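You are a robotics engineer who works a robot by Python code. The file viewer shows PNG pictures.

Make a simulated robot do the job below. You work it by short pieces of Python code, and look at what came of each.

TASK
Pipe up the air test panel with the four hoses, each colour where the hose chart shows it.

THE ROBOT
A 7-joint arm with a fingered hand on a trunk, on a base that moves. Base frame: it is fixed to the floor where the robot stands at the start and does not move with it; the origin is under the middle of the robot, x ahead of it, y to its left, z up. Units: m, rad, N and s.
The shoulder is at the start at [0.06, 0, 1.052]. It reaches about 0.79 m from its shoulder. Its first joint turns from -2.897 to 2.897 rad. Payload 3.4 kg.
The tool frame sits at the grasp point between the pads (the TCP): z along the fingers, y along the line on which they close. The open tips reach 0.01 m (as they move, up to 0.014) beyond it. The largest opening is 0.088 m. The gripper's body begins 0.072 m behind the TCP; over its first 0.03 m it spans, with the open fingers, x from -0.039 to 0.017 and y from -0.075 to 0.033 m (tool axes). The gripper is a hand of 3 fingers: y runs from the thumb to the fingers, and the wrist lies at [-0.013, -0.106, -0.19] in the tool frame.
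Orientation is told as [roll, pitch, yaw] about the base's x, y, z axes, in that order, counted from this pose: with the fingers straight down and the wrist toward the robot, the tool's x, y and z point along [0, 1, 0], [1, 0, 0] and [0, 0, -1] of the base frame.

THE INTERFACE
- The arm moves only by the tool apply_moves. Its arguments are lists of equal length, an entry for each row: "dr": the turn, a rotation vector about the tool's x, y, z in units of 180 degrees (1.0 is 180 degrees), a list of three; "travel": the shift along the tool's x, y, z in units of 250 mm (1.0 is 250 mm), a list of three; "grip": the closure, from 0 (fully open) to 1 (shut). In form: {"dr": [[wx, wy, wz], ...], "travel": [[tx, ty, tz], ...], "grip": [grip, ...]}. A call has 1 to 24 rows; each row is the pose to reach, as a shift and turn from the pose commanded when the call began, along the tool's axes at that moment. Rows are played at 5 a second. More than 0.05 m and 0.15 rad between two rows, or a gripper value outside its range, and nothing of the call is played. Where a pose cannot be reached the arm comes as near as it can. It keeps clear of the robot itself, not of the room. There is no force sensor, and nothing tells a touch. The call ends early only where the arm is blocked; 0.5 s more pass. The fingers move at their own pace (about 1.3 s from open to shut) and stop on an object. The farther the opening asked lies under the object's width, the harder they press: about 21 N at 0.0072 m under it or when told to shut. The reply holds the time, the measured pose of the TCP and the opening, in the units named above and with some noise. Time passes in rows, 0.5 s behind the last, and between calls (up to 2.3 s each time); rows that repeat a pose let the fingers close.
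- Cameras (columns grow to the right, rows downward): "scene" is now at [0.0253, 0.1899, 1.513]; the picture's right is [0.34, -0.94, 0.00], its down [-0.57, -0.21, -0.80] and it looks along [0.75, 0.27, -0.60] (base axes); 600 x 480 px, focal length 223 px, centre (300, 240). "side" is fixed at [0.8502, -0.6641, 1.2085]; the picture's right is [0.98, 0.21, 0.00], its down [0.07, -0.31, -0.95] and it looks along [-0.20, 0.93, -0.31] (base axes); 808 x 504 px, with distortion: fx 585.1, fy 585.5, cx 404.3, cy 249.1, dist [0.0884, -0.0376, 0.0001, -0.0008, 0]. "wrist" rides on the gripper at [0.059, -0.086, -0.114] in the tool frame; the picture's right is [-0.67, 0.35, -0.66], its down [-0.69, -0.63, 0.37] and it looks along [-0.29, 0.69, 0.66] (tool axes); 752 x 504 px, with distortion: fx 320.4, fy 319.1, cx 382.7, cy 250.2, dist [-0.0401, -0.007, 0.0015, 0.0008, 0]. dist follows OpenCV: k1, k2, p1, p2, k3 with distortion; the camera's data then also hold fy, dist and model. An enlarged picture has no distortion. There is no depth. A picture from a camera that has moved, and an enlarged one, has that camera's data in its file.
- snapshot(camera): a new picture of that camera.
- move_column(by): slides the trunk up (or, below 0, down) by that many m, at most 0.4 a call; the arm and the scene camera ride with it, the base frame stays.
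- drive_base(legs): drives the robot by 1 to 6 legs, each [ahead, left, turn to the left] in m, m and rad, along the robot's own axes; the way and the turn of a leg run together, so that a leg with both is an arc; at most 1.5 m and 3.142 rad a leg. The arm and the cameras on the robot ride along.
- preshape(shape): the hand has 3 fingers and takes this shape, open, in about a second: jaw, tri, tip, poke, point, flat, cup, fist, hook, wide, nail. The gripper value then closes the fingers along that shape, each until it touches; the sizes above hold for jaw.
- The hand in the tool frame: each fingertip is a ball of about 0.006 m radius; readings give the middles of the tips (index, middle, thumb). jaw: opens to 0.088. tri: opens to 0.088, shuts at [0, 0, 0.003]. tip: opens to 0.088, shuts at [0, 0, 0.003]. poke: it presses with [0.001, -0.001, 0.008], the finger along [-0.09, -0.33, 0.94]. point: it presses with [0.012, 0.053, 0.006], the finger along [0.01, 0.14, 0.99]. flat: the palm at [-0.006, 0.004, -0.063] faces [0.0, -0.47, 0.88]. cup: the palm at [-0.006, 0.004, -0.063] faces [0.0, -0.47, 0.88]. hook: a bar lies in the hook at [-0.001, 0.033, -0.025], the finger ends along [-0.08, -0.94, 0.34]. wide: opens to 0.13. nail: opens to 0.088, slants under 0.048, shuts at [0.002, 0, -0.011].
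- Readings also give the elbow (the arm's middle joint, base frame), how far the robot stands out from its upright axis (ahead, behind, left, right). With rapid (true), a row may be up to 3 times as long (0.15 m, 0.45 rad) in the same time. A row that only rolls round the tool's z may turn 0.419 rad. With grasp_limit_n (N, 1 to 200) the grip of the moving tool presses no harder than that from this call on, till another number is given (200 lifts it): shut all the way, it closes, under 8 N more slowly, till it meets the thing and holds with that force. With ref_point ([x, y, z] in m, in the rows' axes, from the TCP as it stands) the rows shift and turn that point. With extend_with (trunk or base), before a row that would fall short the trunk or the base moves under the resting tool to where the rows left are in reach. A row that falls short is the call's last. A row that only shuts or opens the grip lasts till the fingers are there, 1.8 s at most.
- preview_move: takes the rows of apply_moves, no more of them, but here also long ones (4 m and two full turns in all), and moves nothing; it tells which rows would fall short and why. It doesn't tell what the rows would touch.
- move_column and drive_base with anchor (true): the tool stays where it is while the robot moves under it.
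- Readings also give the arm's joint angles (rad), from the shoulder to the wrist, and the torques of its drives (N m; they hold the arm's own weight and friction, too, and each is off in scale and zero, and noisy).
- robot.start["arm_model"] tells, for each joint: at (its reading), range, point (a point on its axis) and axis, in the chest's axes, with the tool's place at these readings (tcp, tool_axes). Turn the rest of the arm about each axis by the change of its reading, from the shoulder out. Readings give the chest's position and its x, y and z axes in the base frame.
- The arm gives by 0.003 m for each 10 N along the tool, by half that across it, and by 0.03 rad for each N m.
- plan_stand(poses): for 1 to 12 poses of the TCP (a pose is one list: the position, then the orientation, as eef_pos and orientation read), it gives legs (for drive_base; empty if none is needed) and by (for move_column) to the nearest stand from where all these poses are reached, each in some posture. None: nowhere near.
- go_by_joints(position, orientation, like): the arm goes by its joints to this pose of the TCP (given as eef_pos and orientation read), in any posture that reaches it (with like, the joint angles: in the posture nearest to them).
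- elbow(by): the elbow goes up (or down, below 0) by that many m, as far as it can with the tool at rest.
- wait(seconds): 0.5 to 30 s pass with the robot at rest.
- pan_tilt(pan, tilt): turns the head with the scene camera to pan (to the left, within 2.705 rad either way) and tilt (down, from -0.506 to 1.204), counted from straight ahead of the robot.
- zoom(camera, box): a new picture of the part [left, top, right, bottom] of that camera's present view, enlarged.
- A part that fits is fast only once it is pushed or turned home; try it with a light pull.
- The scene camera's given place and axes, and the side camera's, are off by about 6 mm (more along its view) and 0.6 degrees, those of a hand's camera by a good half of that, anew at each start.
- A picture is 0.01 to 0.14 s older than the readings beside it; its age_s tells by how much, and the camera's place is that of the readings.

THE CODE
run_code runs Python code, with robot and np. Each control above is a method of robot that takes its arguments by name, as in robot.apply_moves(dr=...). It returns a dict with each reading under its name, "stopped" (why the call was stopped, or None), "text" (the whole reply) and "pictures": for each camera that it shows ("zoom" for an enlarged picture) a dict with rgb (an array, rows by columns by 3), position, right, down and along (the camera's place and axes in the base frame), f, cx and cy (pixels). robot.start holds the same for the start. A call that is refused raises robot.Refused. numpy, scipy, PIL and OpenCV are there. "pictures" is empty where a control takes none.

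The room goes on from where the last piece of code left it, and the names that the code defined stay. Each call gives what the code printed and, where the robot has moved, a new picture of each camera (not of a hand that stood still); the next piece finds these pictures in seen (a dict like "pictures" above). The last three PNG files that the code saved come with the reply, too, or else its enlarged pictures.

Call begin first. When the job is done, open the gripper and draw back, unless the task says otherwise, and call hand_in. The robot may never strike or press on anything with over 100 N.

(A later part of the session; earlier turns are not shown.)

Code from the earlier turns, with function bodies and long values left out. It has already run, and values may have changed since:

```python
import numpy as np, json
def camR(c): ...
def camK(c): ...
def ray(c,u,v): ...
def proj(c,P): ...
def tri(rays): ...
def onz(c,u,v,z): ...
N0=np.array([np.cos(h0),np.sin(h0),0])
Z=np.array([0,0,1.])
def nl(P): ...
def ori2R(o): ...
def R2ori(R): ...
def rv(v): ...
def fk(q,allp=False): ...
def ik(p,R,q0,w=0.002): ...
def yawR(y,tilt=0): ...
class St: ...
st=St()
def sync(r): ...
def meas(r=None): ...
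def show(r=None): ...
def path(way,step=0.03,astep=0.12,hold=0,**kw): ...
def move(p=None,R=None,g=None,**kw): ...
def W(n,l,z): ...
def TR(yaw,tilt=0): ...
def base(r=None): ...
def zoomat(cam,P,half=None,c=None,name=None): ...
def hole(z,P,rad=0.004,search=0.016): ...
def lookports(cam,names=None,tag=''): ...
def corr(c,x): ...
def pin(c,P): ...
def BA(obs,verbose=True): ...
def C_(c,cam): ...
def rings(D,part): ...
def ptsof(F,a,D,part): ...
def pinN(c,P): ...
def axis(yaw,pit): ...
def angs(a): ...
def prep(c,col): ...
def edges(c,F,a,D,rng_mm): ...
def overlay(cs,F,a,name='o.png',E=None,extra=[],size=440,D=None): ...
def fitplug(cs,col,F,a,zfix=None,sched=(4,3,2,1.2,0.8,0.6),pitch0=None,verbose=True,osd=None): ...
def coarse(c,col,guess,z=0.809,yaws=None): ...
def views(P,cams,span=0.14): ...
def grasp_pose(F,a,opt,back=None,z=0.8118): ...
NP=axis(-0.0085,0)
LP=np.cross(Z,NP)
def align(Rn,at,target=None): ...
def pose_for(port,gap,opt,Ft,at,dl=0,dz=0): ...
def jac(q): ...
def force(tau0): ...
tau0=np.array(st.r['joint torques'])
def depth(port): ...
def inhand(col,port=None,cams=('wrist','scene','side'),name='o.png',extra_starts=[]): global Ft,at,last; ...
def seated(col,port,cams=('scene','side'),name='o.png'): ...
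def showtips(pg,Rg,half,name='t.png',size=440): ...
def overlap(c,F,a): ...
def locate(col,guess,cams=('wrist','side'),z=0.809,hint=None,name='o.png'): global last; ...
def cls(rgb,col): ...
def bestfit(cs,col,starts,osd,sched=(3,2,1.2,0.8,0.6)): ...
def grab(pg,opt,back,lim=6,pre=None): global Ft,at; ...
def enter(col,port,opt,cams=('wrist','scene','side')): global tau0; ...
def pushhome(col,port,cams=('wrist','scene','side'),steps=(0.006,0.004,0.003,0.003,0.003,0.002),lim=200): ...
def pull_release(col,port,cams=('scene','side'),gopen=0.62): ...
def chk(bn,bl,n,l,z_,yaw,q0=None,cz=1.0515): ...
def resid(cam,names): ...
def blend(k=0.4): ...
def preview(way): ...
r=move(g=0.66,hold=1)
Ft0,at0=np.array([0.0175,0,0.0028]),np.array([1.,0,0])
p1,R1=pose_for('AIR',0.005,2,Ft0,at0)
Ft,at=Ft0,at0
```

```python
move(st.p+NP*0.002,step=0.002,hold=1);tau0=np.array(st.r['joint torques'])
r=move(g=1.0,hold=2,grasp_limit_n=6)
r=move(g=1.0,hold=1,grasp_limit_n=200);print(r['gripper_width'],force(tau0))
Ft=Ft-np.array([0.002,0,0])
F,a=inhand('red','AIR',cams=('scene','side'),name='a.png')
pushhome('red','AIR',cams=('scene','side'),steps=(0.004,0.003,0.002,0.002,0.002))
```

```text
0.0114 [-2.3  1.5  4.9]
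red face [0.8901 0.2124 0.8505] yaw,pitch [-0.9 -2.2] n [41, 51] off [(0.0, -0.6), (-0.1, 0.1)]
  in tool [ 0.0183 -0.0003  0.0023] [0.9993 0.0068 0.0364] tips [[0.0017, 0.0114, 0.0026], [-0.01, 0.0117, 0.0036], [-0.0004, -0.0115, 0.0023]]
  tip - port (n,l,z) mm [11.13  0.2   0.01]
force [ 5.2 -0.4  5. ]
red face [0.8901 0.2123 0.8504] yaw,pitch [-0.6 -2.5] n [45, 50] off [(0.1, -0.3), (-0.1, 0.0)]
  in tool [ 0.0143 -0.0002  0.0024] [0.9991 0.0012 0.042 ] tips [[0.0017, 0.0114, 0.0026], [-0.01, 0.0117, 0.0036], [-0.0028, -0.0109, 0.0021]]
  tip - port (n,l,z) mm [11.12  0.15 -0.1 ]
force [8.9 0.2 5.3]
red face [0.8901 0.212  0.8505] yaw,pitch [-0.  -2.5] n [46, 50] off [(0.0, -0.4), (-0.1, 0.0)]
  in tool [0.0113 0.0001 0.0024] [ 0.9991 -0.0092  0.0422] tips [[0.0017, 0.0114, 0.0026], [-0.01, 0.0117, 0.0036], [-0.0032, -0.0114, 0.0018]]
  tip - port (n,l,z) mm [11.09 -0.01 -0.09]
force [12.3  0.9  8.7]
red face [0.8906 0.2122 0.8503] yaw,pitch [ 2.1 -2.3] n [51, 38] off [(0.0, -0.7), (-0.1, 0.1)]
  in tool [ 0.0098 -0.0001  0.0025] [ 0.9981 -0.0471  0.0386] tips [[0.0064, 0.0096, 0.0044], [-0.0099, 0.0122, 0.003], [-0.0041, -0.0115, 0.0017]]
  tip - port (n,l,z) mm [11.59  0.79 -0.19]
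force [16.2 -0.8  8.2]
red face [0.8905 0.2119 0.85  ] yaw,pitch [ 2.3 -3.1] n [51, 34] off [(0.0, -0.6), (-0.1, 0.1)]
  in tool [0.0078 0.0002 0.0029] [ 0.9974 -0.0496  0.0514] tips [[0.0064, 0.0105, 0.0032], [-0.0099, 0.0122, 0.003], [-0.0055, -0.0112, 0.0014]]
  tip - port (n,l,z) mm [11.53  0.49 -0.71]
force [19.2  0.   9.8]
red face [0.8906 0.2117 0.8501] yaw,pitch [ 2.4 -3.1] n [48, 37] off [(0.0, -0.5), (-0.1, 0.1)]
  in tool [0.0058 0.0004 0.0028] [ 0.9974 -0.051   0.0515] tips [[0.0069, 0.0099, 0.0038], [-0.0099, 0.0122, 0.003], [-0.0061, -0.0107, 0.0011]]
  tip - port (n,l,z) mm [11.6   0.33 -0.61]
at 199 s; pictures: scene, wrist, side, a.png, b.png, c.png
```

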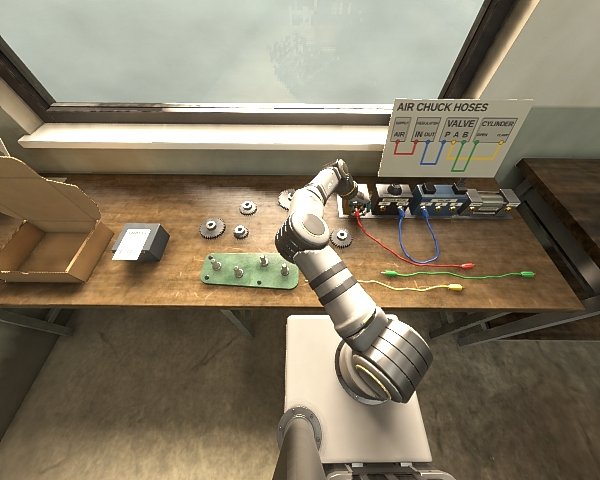

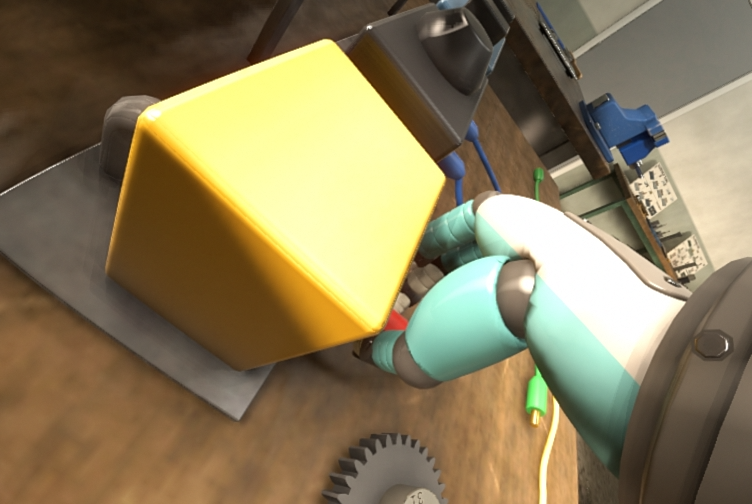

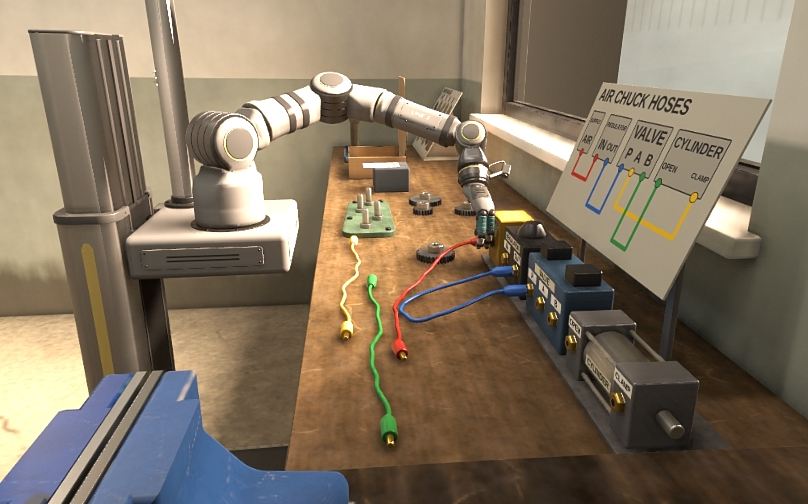

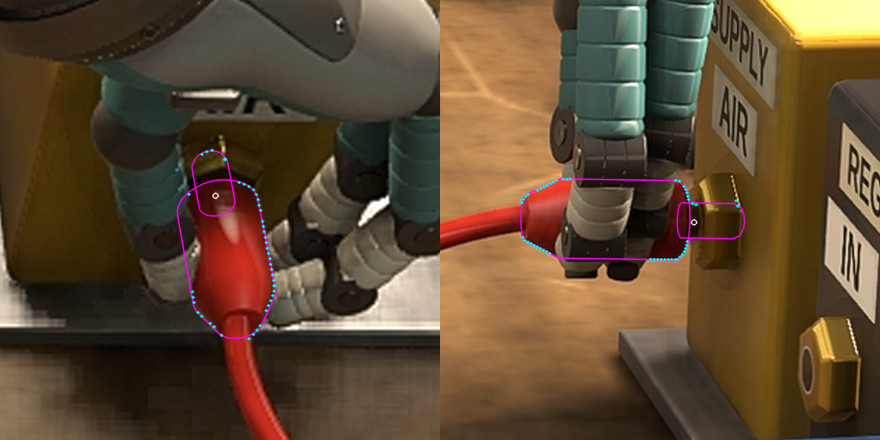

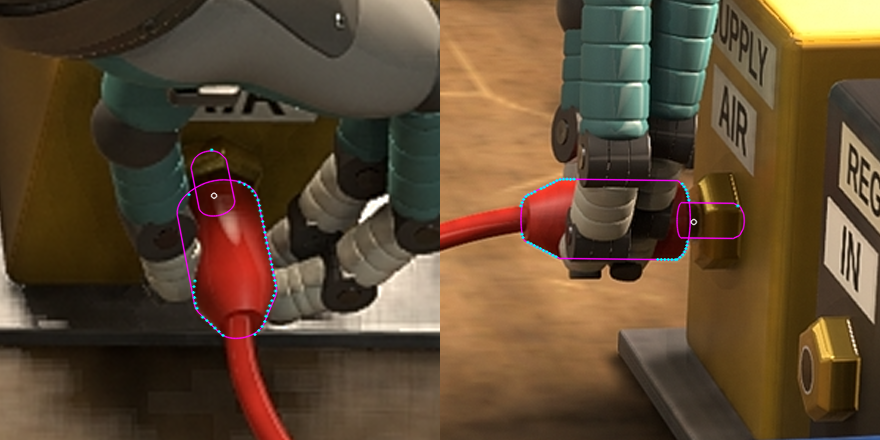

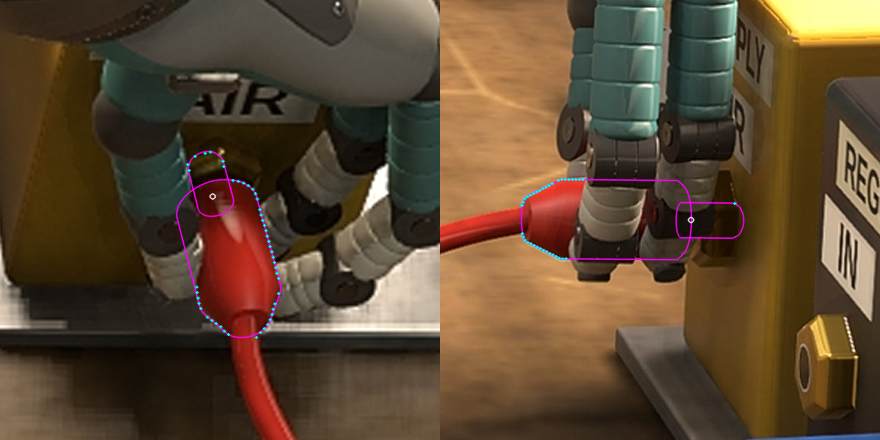

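```python
for i in range(3):
    move(st.p-Z*0.001+LP*0.0004,step=0.002,hold=1);fo=force(tau0);print('force',fo)
    F,a=inhand('red','AIR',cams=('scene','side'),name='abc'[i]+'.png')
    if depth('AIR')>0.0131 or fo[2]<2: break
show()
```

```text
force [18.3  0.5  9. ]
red face [0.8907 0.2115 0.8498] yaw,pitch [ 2.2 -3.4] n [53, 33] off [(0.0, -0.5), (-0.1, 0.0)]
  in tool [0.0059 0.001  0.002 ] [ 0.9972 -0.0476  0.0576] tips [[0.0069, 0.0099, 0.0038], [-0.0099, 0.0122, 0.003], [-0.0061, -0.0107, 0.0011]]
  tip - port (n,l,z) mm [11.64  0.09 -0.94]
force [18.8  2.1  6.6]
red face [0.8908 0.2118 0.85  ] yaw,pitch [ 2.9 -2. ] n [49, 38] off [(0.0, -0.5), (-0.1, 0.1)]
  in tool [0.006  0.0011 0.0008] [ 0.9976 -0.0601  0.0335] tips [[0.0069, 0.0099, 0.0038], [-0.0099, 0.0122, 0.003], [-0.0061, -0.0107, 0.0011]]
  tip - port (n,l,z) mm [11.78  0.58 -0.4 ]
force [18.6  1.9  4.5]
red face [0.891  0.2118 0.8498] yaw,pitch [ 2.9 -2. ] n [48, 38] off [(0.0, -0.5), (-0.1, 0.1)]
  in tool [0.0062 0.0015 0.    ] [ 0.9977 -0.0595  0.0322] tips [[0.0069, 0.0099, 0.0038], [-0.0099, 0.0122, 0.003], [-0.0061, -0.0107, 0.0011]]
  tip - port (n,l,z) mm [11.99  0.49 -0.62]
t 200.7 tcp nl [0.8781 0.2109 0.8495] ori [-0.012  -0.001  -1.5923] w 0.0089 q [ 2.39 -1.26  1.98  1.33  0.48  1.09  1.41] stopped None
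at 201 s; pictures: scene, wrist, side, a.png, b.png, c.png
```

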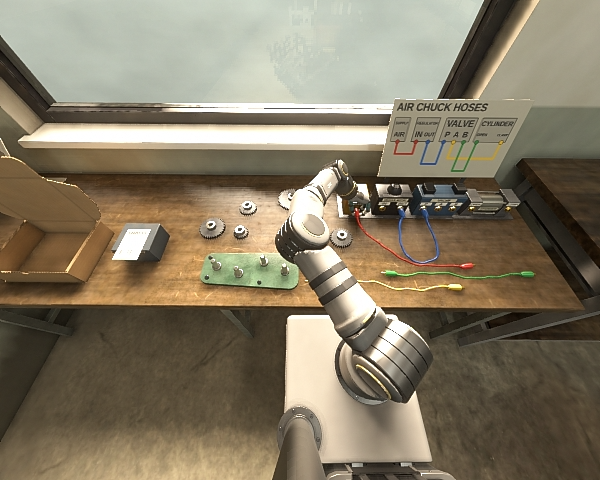

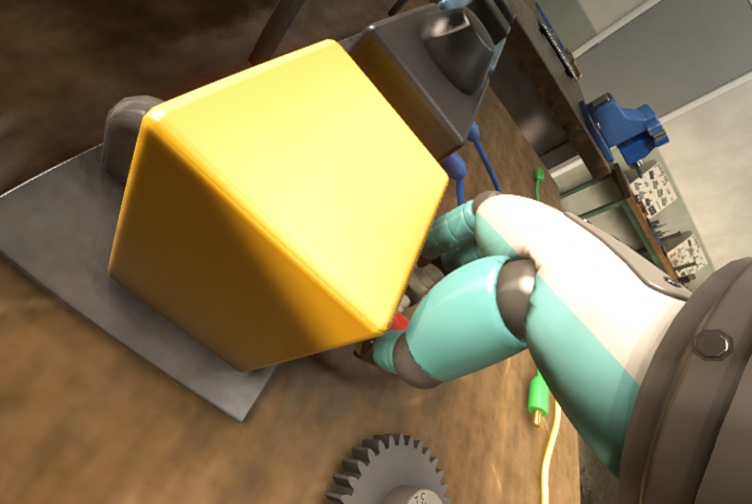

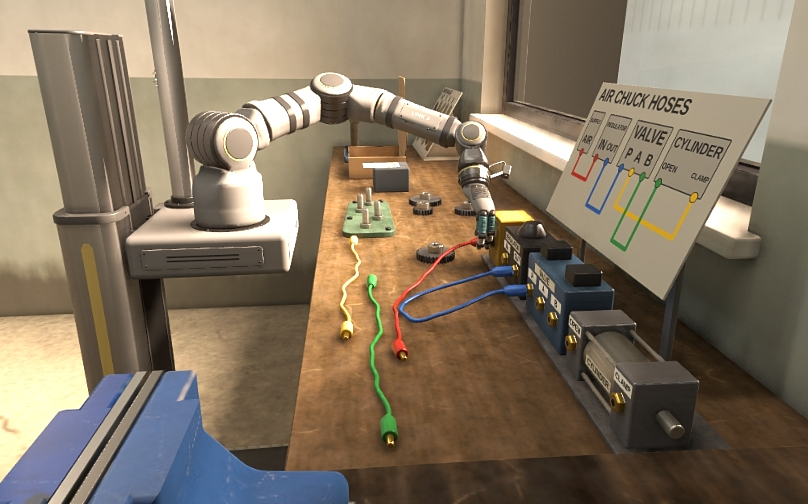

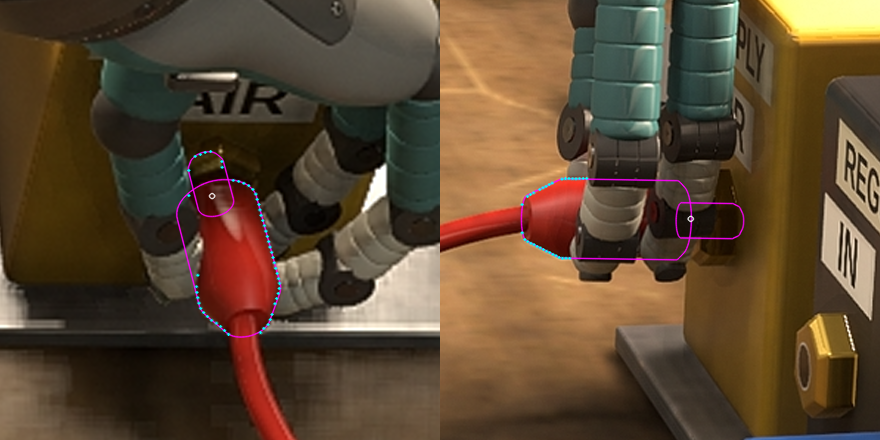

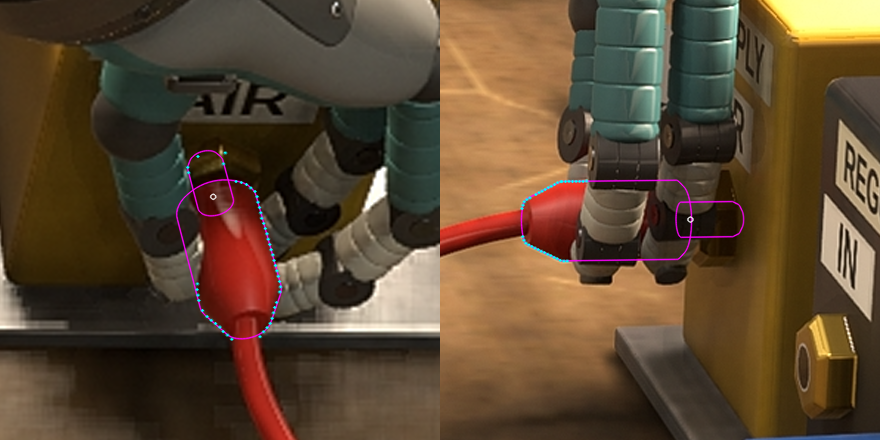

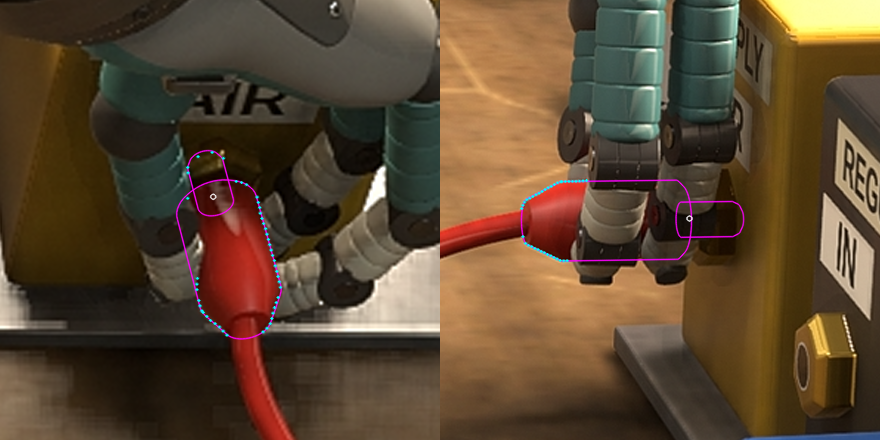

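```python
for i,d in enumerate([-Z*0.0013,NP*0.0015-Z*0.0005,NP*0.0015-Z*0.0004,NP*0.0015]):
    move(st.p+d,step=0.002,hold=1);fo=force(tau0);print('force',fo)
    F,a=inhand('red','AIR',cams=('scene','side'),name='abc'[min(i,2)]+'.png')
    if depth('AIR')>0.0133 or np.linalg.norm(fo)>26: break
show()
```

```text
force [15.4  2.8  3.4]
red face [0.8913 0.2117 0.8498] yaw,pitch [ 2.8 -1.4] n [53, 37] off [(0.0, -0.5), (-0.1, 0.1)]
  in tool [ 0.0065  0.0016 -0.0012] [ 0.9981 -0.0579  0.022 ] tips [[0.0069, 0.0099, 0.0038], [-0.0099, 0.0122, 0.003], [-0.0061, -0.0107, 0.0011]]
  tip - port (n,l,z) mm [12.3   0.45 -0.52]
force [16.6  3.3  3.5]
red face [0.8921 0.2116 0.8499] yaw,pitch [3.1 0.1] n [49, 39] off [(0.0, -0.4), (-0.1, 0.0)]
  in tool [ 0.0058  0.0017 -0.0018] [ 0.998  -0.0637 -0.0042] tips [[0.0069, 0.0099, 0.0038], [-0.0099, 0.0122, 0.003], [-0.0063, -0.0101, 0.001]]
  tip - port (n,l,z) mm [13.13  0.39 -0.03]
force [17.8  3.4  2.3]
red face [0.8928 0.2117 0.8499] yaw,pitch [3.7 0.8] n [48, 40] off [(0.0, -0.5), (-0.1, 0.0)]
  in tool [ 0.005   0.0016 -0.0022] [ 0.9972 -0.0734 -0.0165] tips [[0.0069, 0.0099, 0.0038], [-0.0099, 0.0122, 0.003], [-0.0073, -0.0098, 0.001]]
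  tip - port (n,l,z) mm [13.81  0.68  0.13]
t 202.5 tcp nl [0.8812 0.211  0.847 ] ori [-0.01   -0.001  -1.5933] w 0.0093 q [ 2.4  -1.27  1.98  1.31  0.48  1.1   1.42] stopped None
at 202 s; pictures: scene, wrist, side, a.png, b.png, c.png
```

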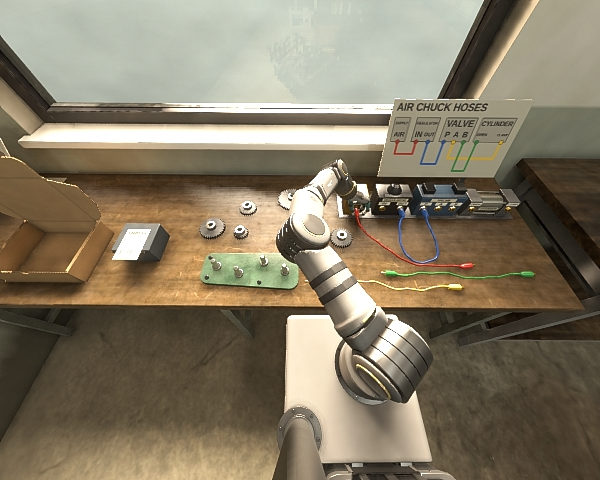

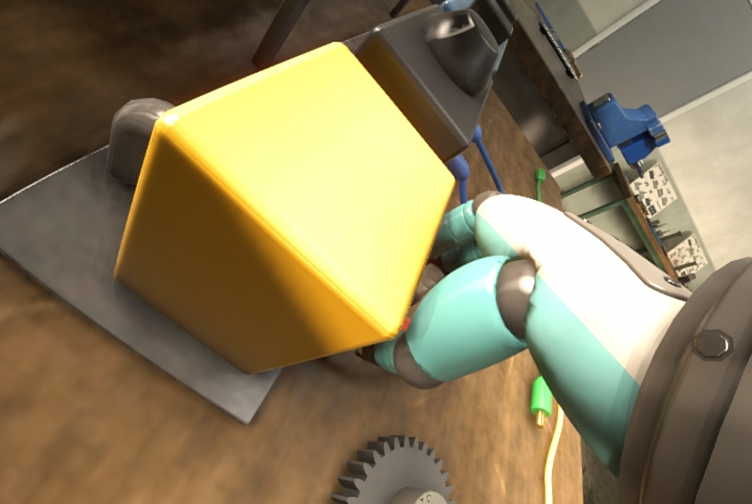

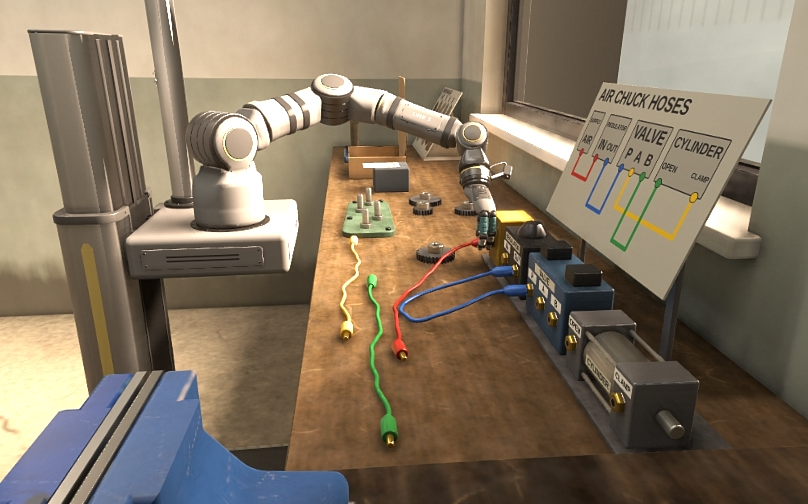

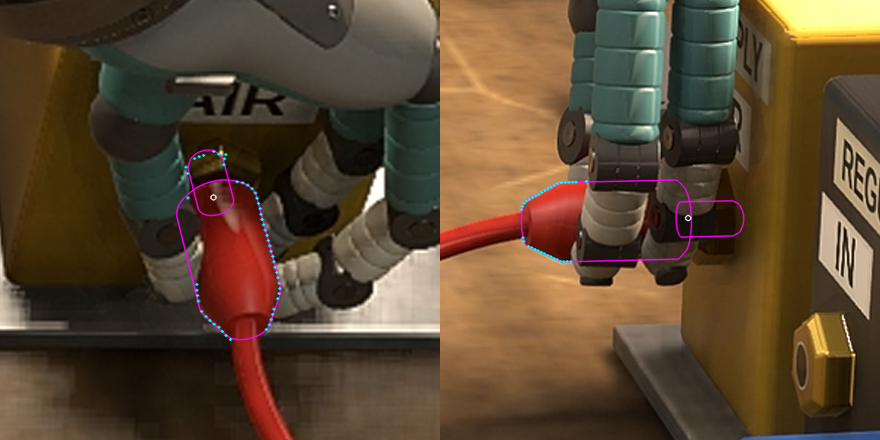

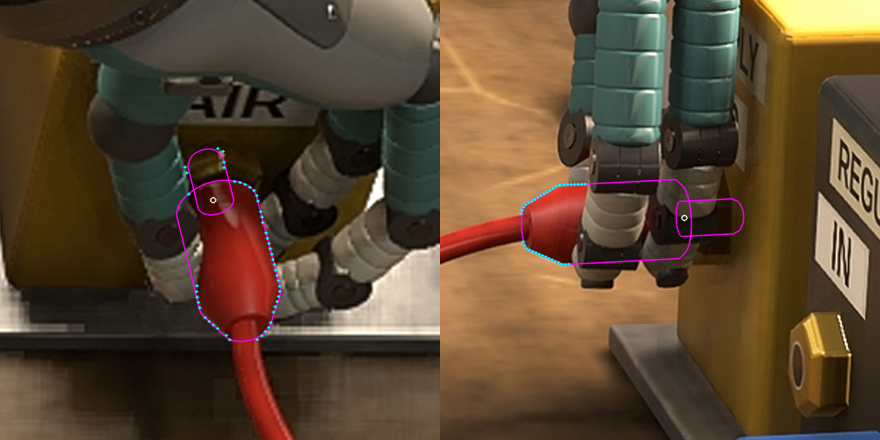

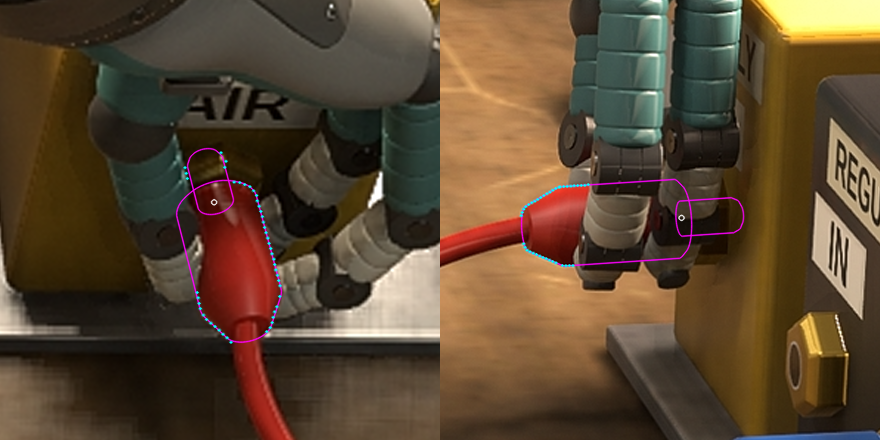

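```python
move(st.p+NP*0.002-LP*0.0005,step=0.002,hold=1);print('force',force(tau0))
F,a=inhand('red','AIR',cams=('scene','side'),name='a.png')
tot=0
for s in (0.010,0.003,0.002,0.002,0.002,0.002):
    move(st.p-NP*s+(Z*0.002 if tot==0 else 0),step=0.002,hold=1);tot+=s;fo=force(tau0);print('pull',round(tot,3),fo)
    if fo[0]<-8: break
seated('red','AIR',name='b.png')
```

```text
force [19.9  2.1  2.1]
red face [0.893  0.2118 0.8498] yaw,pitch [3.6 1.2] n [48, 40] off [(0.0, -0.5), (-0.1, 0.0)]
  in tool [ 0.0032  0.001  -0.0022] [ 0.9971 -0.0731 -0.0223] tips [[0.0069, 0.0099, 0.0038], [-0.0099, 0.0122, 0.003], [-0.0073, -0.0098, 0.001]]
  tip - port (n,l,z) mm [13.99  0.71  0.18]
pull 0.01 [-1.   2.8  7.1]
pull 0.013 [-6.2  3.   6.9]
pull 0.015 [-9.   3.6  6.9]
red face [0.893  0.2117 0.8499] yaw,pitch [ 1.4 -2.2] n [48, 35] off [(0.0, -0.6), (-0.1, 0.1)]
   AIR face - port mm [ 0.02 -0.33 -0.03]
at 206 s; pictures: scene, wrist, side, a.png, b.png
```

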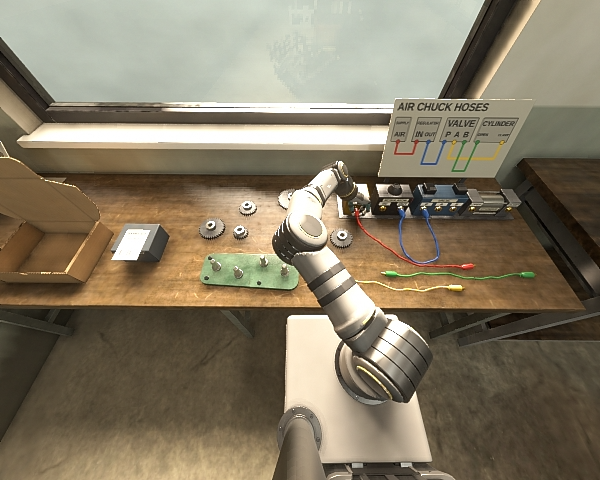

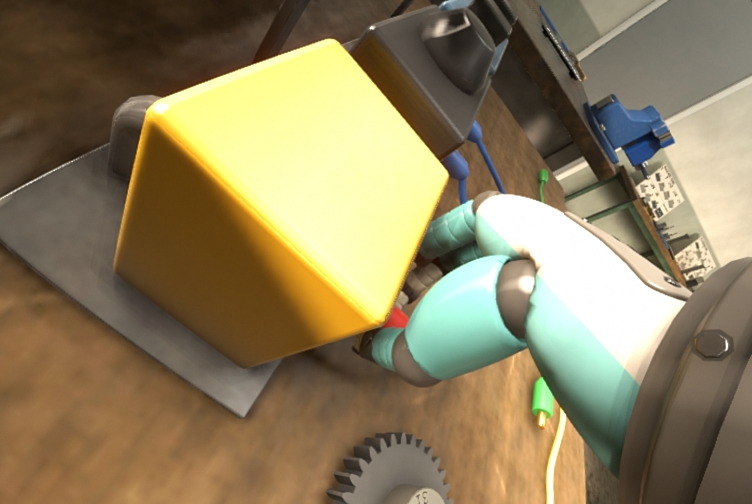

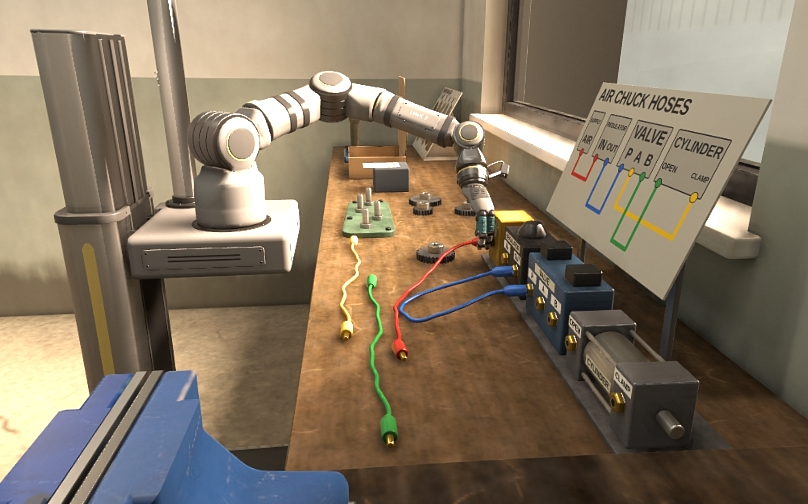

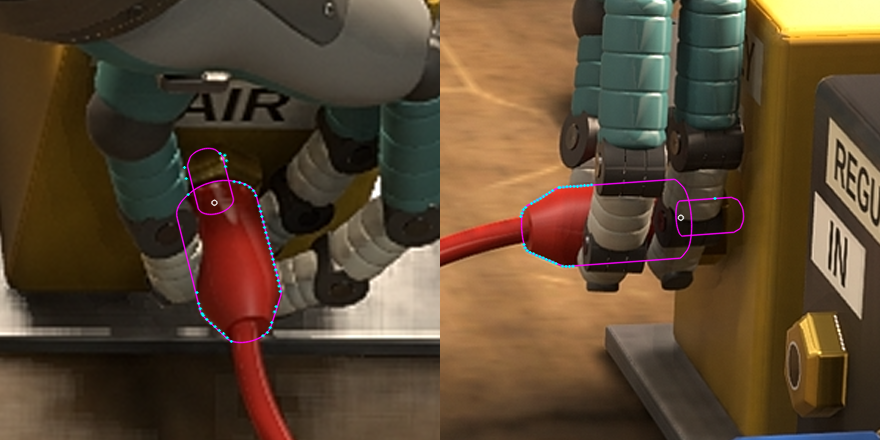

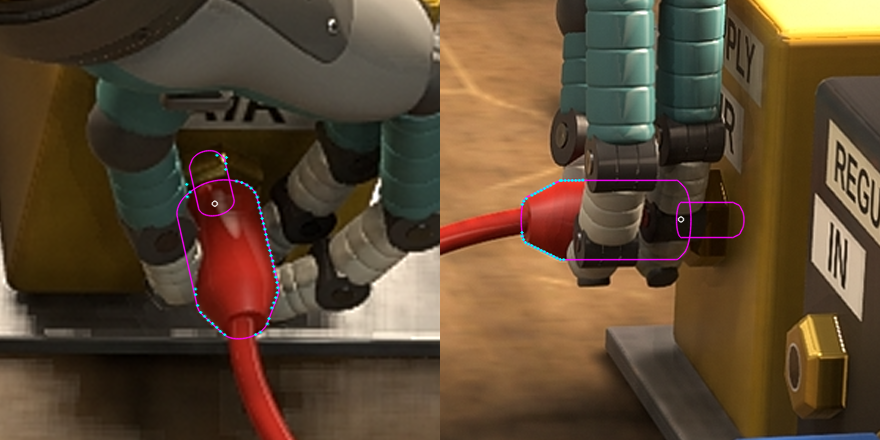

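```python
move(st.p+NP*0.004-Z*0.001,step=0.002)
r=move(g=0.62,hold=1)
move(st.p+Z*0.03-NP*0.01,step=0.01)
move(st.p+Z*0.06-NP*0.05,step=0.02)
seated('red','AIR',name='b.png')
move(W(0.78,0.2,1.0),TR(-0.3));show()
q,e=chk(0.322,0.267,0.78,0.2,1.0,-0.3);print(q,e)
r=robot.go_by_joints(position=st.p.tolist(),orientation=R2ori(st.R).tolist(),like=q.tolist());sync(r);show()
b=base()
r=robot.drive_base(legs=[[0.32-b[0],0.02-b[1],0]]); sync(r); print(base()); show()
```

```text
red face [0.893  0.2116 0.8503] yaw,pitch [ 0.7 -0.9] n [53, 96] off [(-0.0, -0.6), (-0.1, 0.1)]
   AIR face - port mm [ 0.02 -0.49  0.37]
t 214.1 tcp nl [0.7797 0.1984 0.9991] ori [ 0.001  -0.004  -0.2953] w 0.0343 q [ 1.2  -0.18  0.97  2.19  0.19  0.41 -0.03] stopped None
[ 0.18 -0.09  0.01  2.18 -0.2   0.42  0.3 ] 0.0
t 216.2 tcp nl [0.7796 0.1994 1.0009] ori [-0.001  -0.002  -0.2973] w 0.0343 q [ 0.19 -0.09  0.03  2.18 -0.2   0.42  0.3 ] stopped None
[ 0.3227  0.0156 -0.0023]
t 218.1 tcp nl [ 0.7769 -0.0529  1.0007] ori [-0.001  -0.003  -0.3063] w 0.0343 q [ 0.19 -0.09  0.03  2.18 -0.2   0.42  0.3 ] stopped None
at 218 s; pictures: scene, wrist, side, b.png
```

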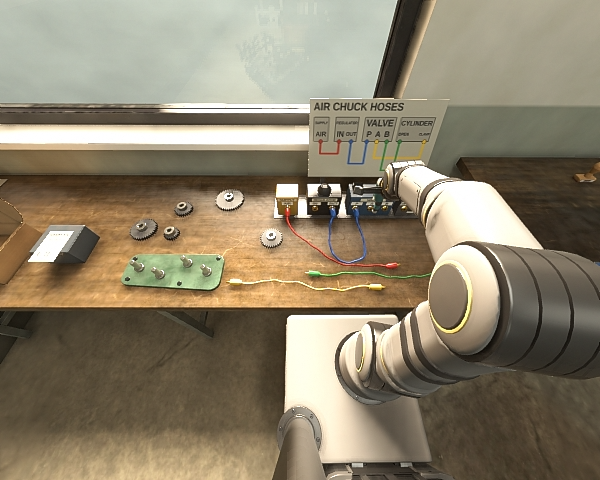

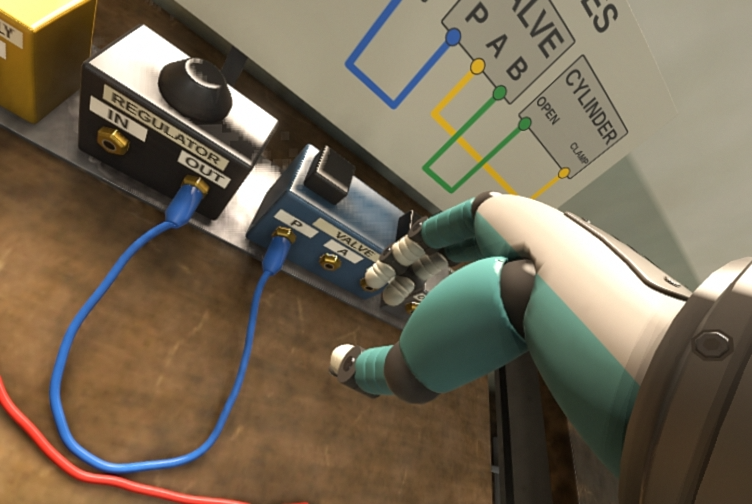

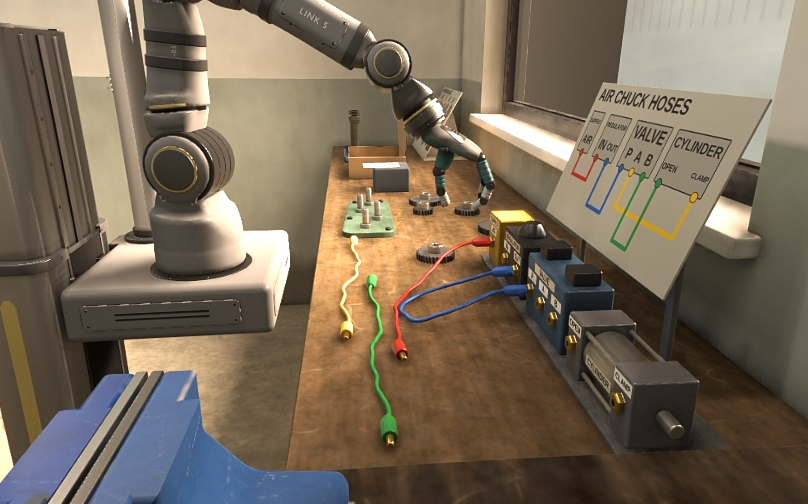

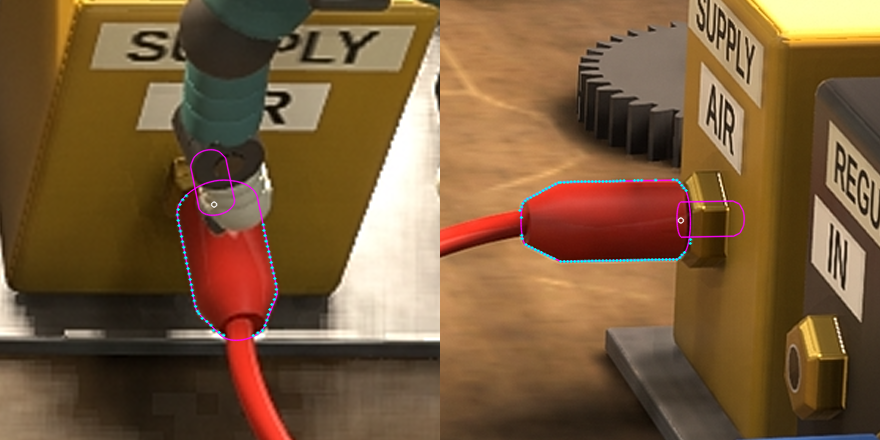

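```python
c=C_(seen['scene'],'scene');g=onz(c,392,265,0.809);print(nl(g))
b=base();print(chk(b[0],b[1],*nl(g)[:2],0.811,0))
move(g+Z*0.11+N0*0.03,TR(0));blend();show()
move(g+Z*0.06+N0*0.01,TR(0),0.65);st.r=robot.wait(seconds=0.5);show();blend()
Fp,ap=locate('red',g,cams=('wrist','side'),hint=-np.pi/2)
pg,Rg,yw=grasp_pose(Fp,ap,1,back=0.018,z=0.8115);print(nl(pg),yw)
showtips(pg,Rg,0.022)
```

```text
[ 0.6802 -0.1432  0.809 ]
(array([ 0.12,  0.43, -0.61,  2.45,  1.95,  0.65, -2.47]), 0.0)
t 219.8 tcp nl [ 0.7125 -0.1422  0.917 ] ori [ 0.001  -0.002   0.0007] w 0.0343 q [ 0.12  0.05 -0.53  2.35  1.13  0.44 -1.62] stopped None
t 221.3 tcp nl [ 0.6907 -0.1444  0.8694] ori [0.001  0.003  0.0007] w 0.0318 q [ 0.18  0.17 -0.52  2.43  1.52  0.47 -2.06] stopped None
red face [ 0.6793 -0.1585  0.8094] yaw,pitch [-82.1  -0.1] n [127, 73] off [(0.1, -0.3), (-0.4, 1.3)]
[ 0.6769 -0.1406  0.8115] 0.1374116026305927
at 221 s; pictures: scene, wrist, side, o.png, t.png
```

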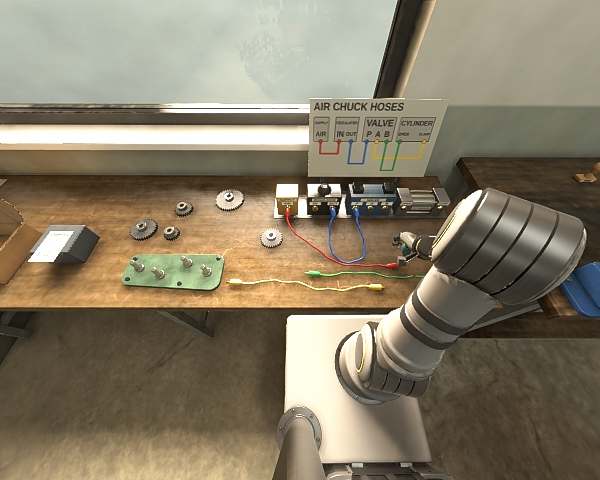

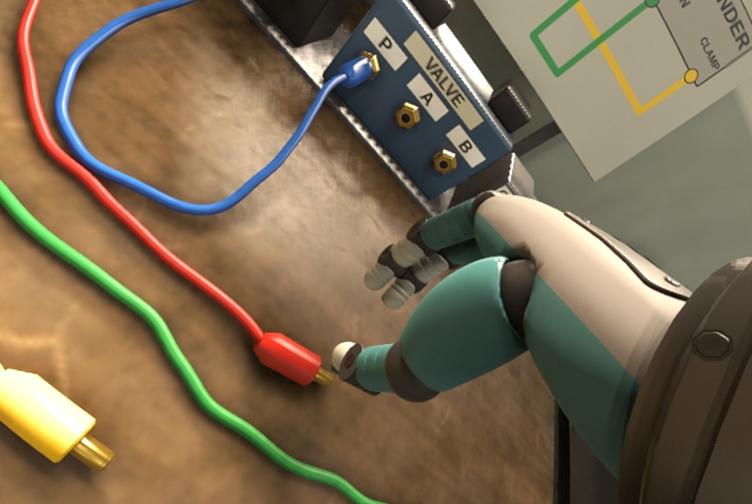

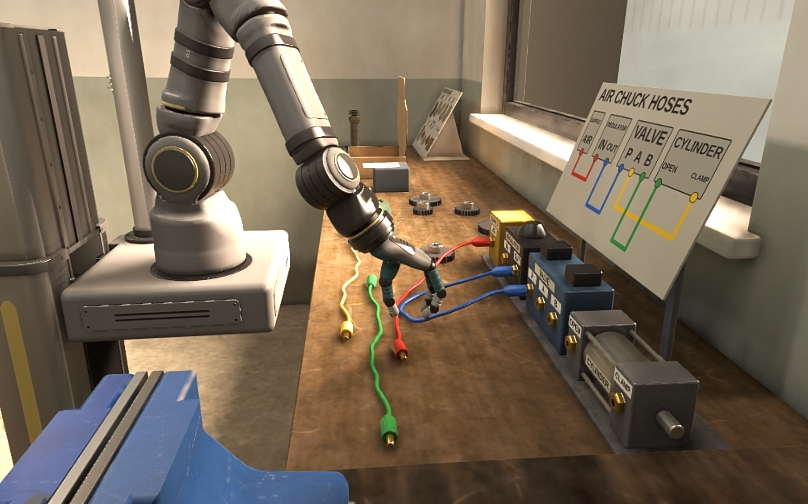

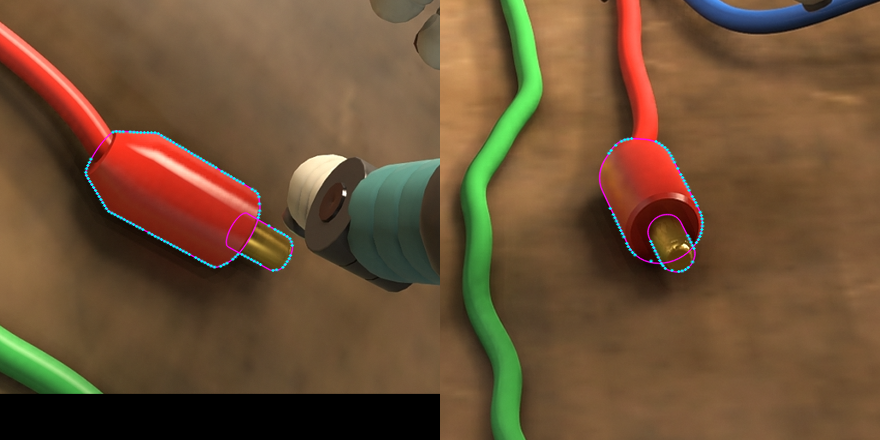

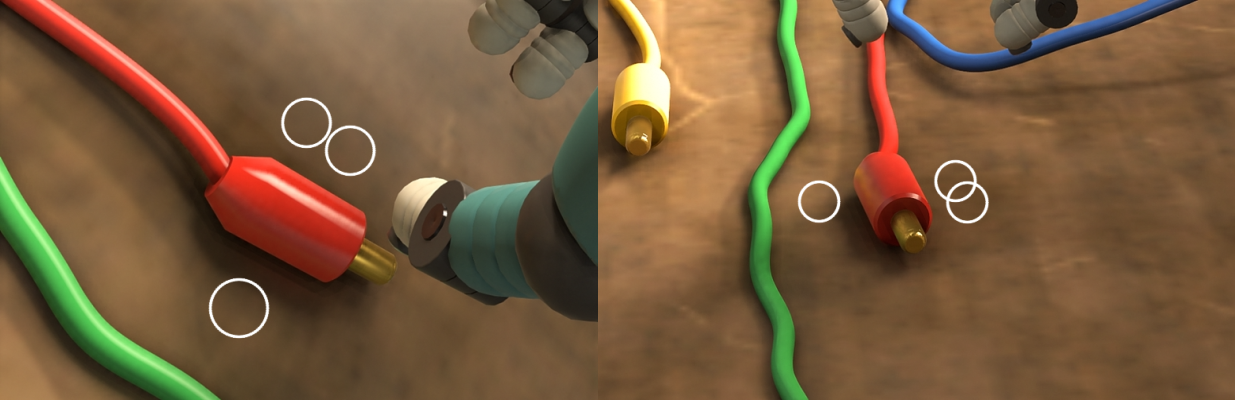

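```python
pg[2]=0.8113
move(pg+Z*0.022,Rg,step=0.015,hold=1);show();blend()
grab(pg,1,0.018)
r=move(st.p+Z*0.015,step=0.004,hold=1); show()
F,a=inhand('red',cams=('wrist','side'))
```

```text
t 222.5 tcp nl [ 0.6765 -0.1416  0.8341] ori [0.001  0.002  0.1367] w 0.0318 q [ 0.25  0.32 -0.51  2.43  1.65  0.62 -2.36] stopped None
t 223.8 tcp nl [ 0.6758 -0.1414  0.8115] ori [0.     0.001  0.1387] w 0.0318 q [ 0.27  0.42 -0.48  2.42  1.78  0.66 -2.48] stopped None
0.0122 [[0.0045, 0.0111, 0.003], [-0.0095, 0.0108, 0.0031], [0.0, -0.0157, 0.0024]]
t 227.1 tcp nl [ 0.6759 -0.1412  0.8267] ori [0.     0.001  0.1387] w 0.0122 q [ 0.26  0.35 -0.5   2.43  1.7   0.64 -2.4 ] stopped None
red face [ 0.6753 -0.1608  0.8237] yaw,pitch [-85.  -0.] n [56, 67] off [(0.5, -0.6), (-0.2, 0.0)]
  in tool [-0.0198 -0.0043  0.0026] [-0.9987 -0.0503  0.0002] tips [[0.0045, 0.0111, 0.003], [-0.0095, 0.0108, 0.0031], [0.0003, -0.0155, 0.0029]]
at 227 s; pictures: scene, wrist, side, o.png
```

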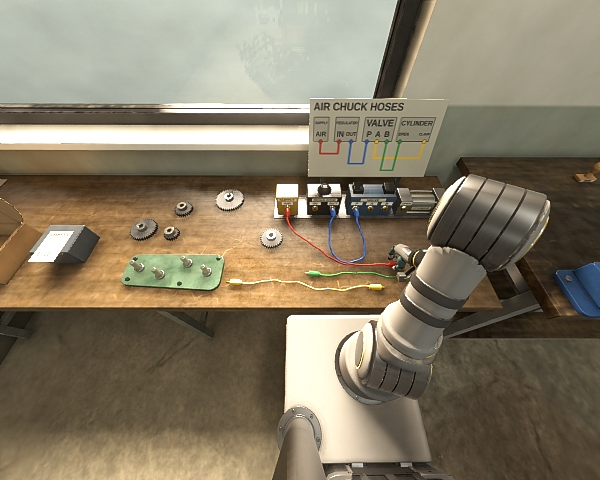

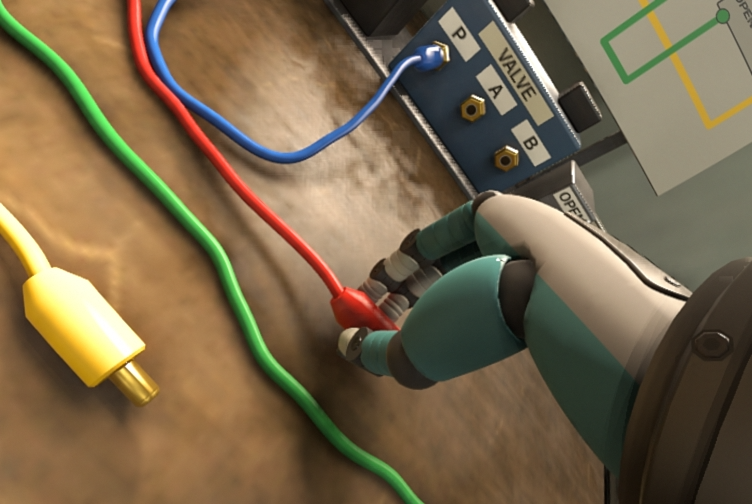

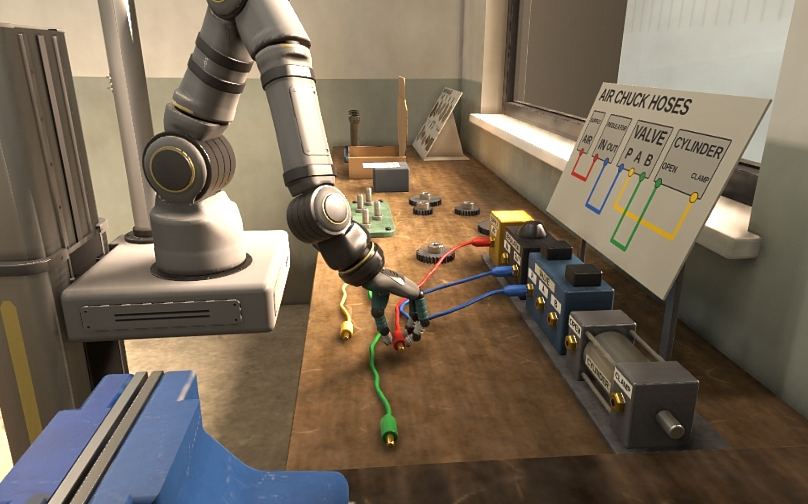

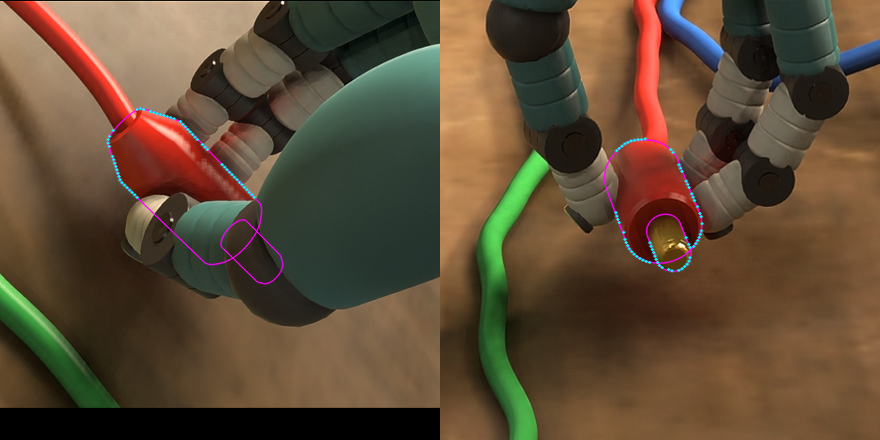

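```python
p1,R1=pose_for('IN',0.035,1,Ft,at)
path([(W(0.69,-0.12,0.875),TR(0.25),None),(W(0.74,-0.02,0.90),TR(0.8),None),(W(0.79,0.08,0.89),TR(1.35),None)],step=0.014,astep=0.06);show()
path([(p1-NP*0.02+Z*0.012,R1,None),(p1,R1,None)],step=0.012,astep=0.06,hold=2);show()
F,a=inhand('red','IN')
```

```text
t 232.4 tcp nl [0.7891 0.0804 0.8913] ori [ 0.004  -0.003   1.3487] w 0.0114 q [-0.08  0.48 -0.21  1.84  0.94  0.99 -2.06] stopped None
t 234.2 tcp nl [0.8364 0.1132 0.8523] ori [0.004  0.001  1.6157] w 0.0114 q [-0.11  0.8  -0.17  1.45  0.87  1.14 -2.11] stopped None
red face [0.8555 0.1128 0.8499] yaw,pitch [1.4 0.8] n [63, 57, 94] off [(-0.1, 1.0), (-0.6, -0.2), (-0.1, -0.0)]
  in tool [-0.0183 -0.0016  0.0026] [-0.9998 -0.0166 -0.0143] tips [[0.005, 0.0111, 0.0045], [-0.0095, 0.0108, 0.0031], [0.0003, -0.0155, 0.0029]]
  tip - port (n,l,z) mm [-22.63   3.09   0.13]
at 234 s; pictures: scene, wrist, side, o.png
```

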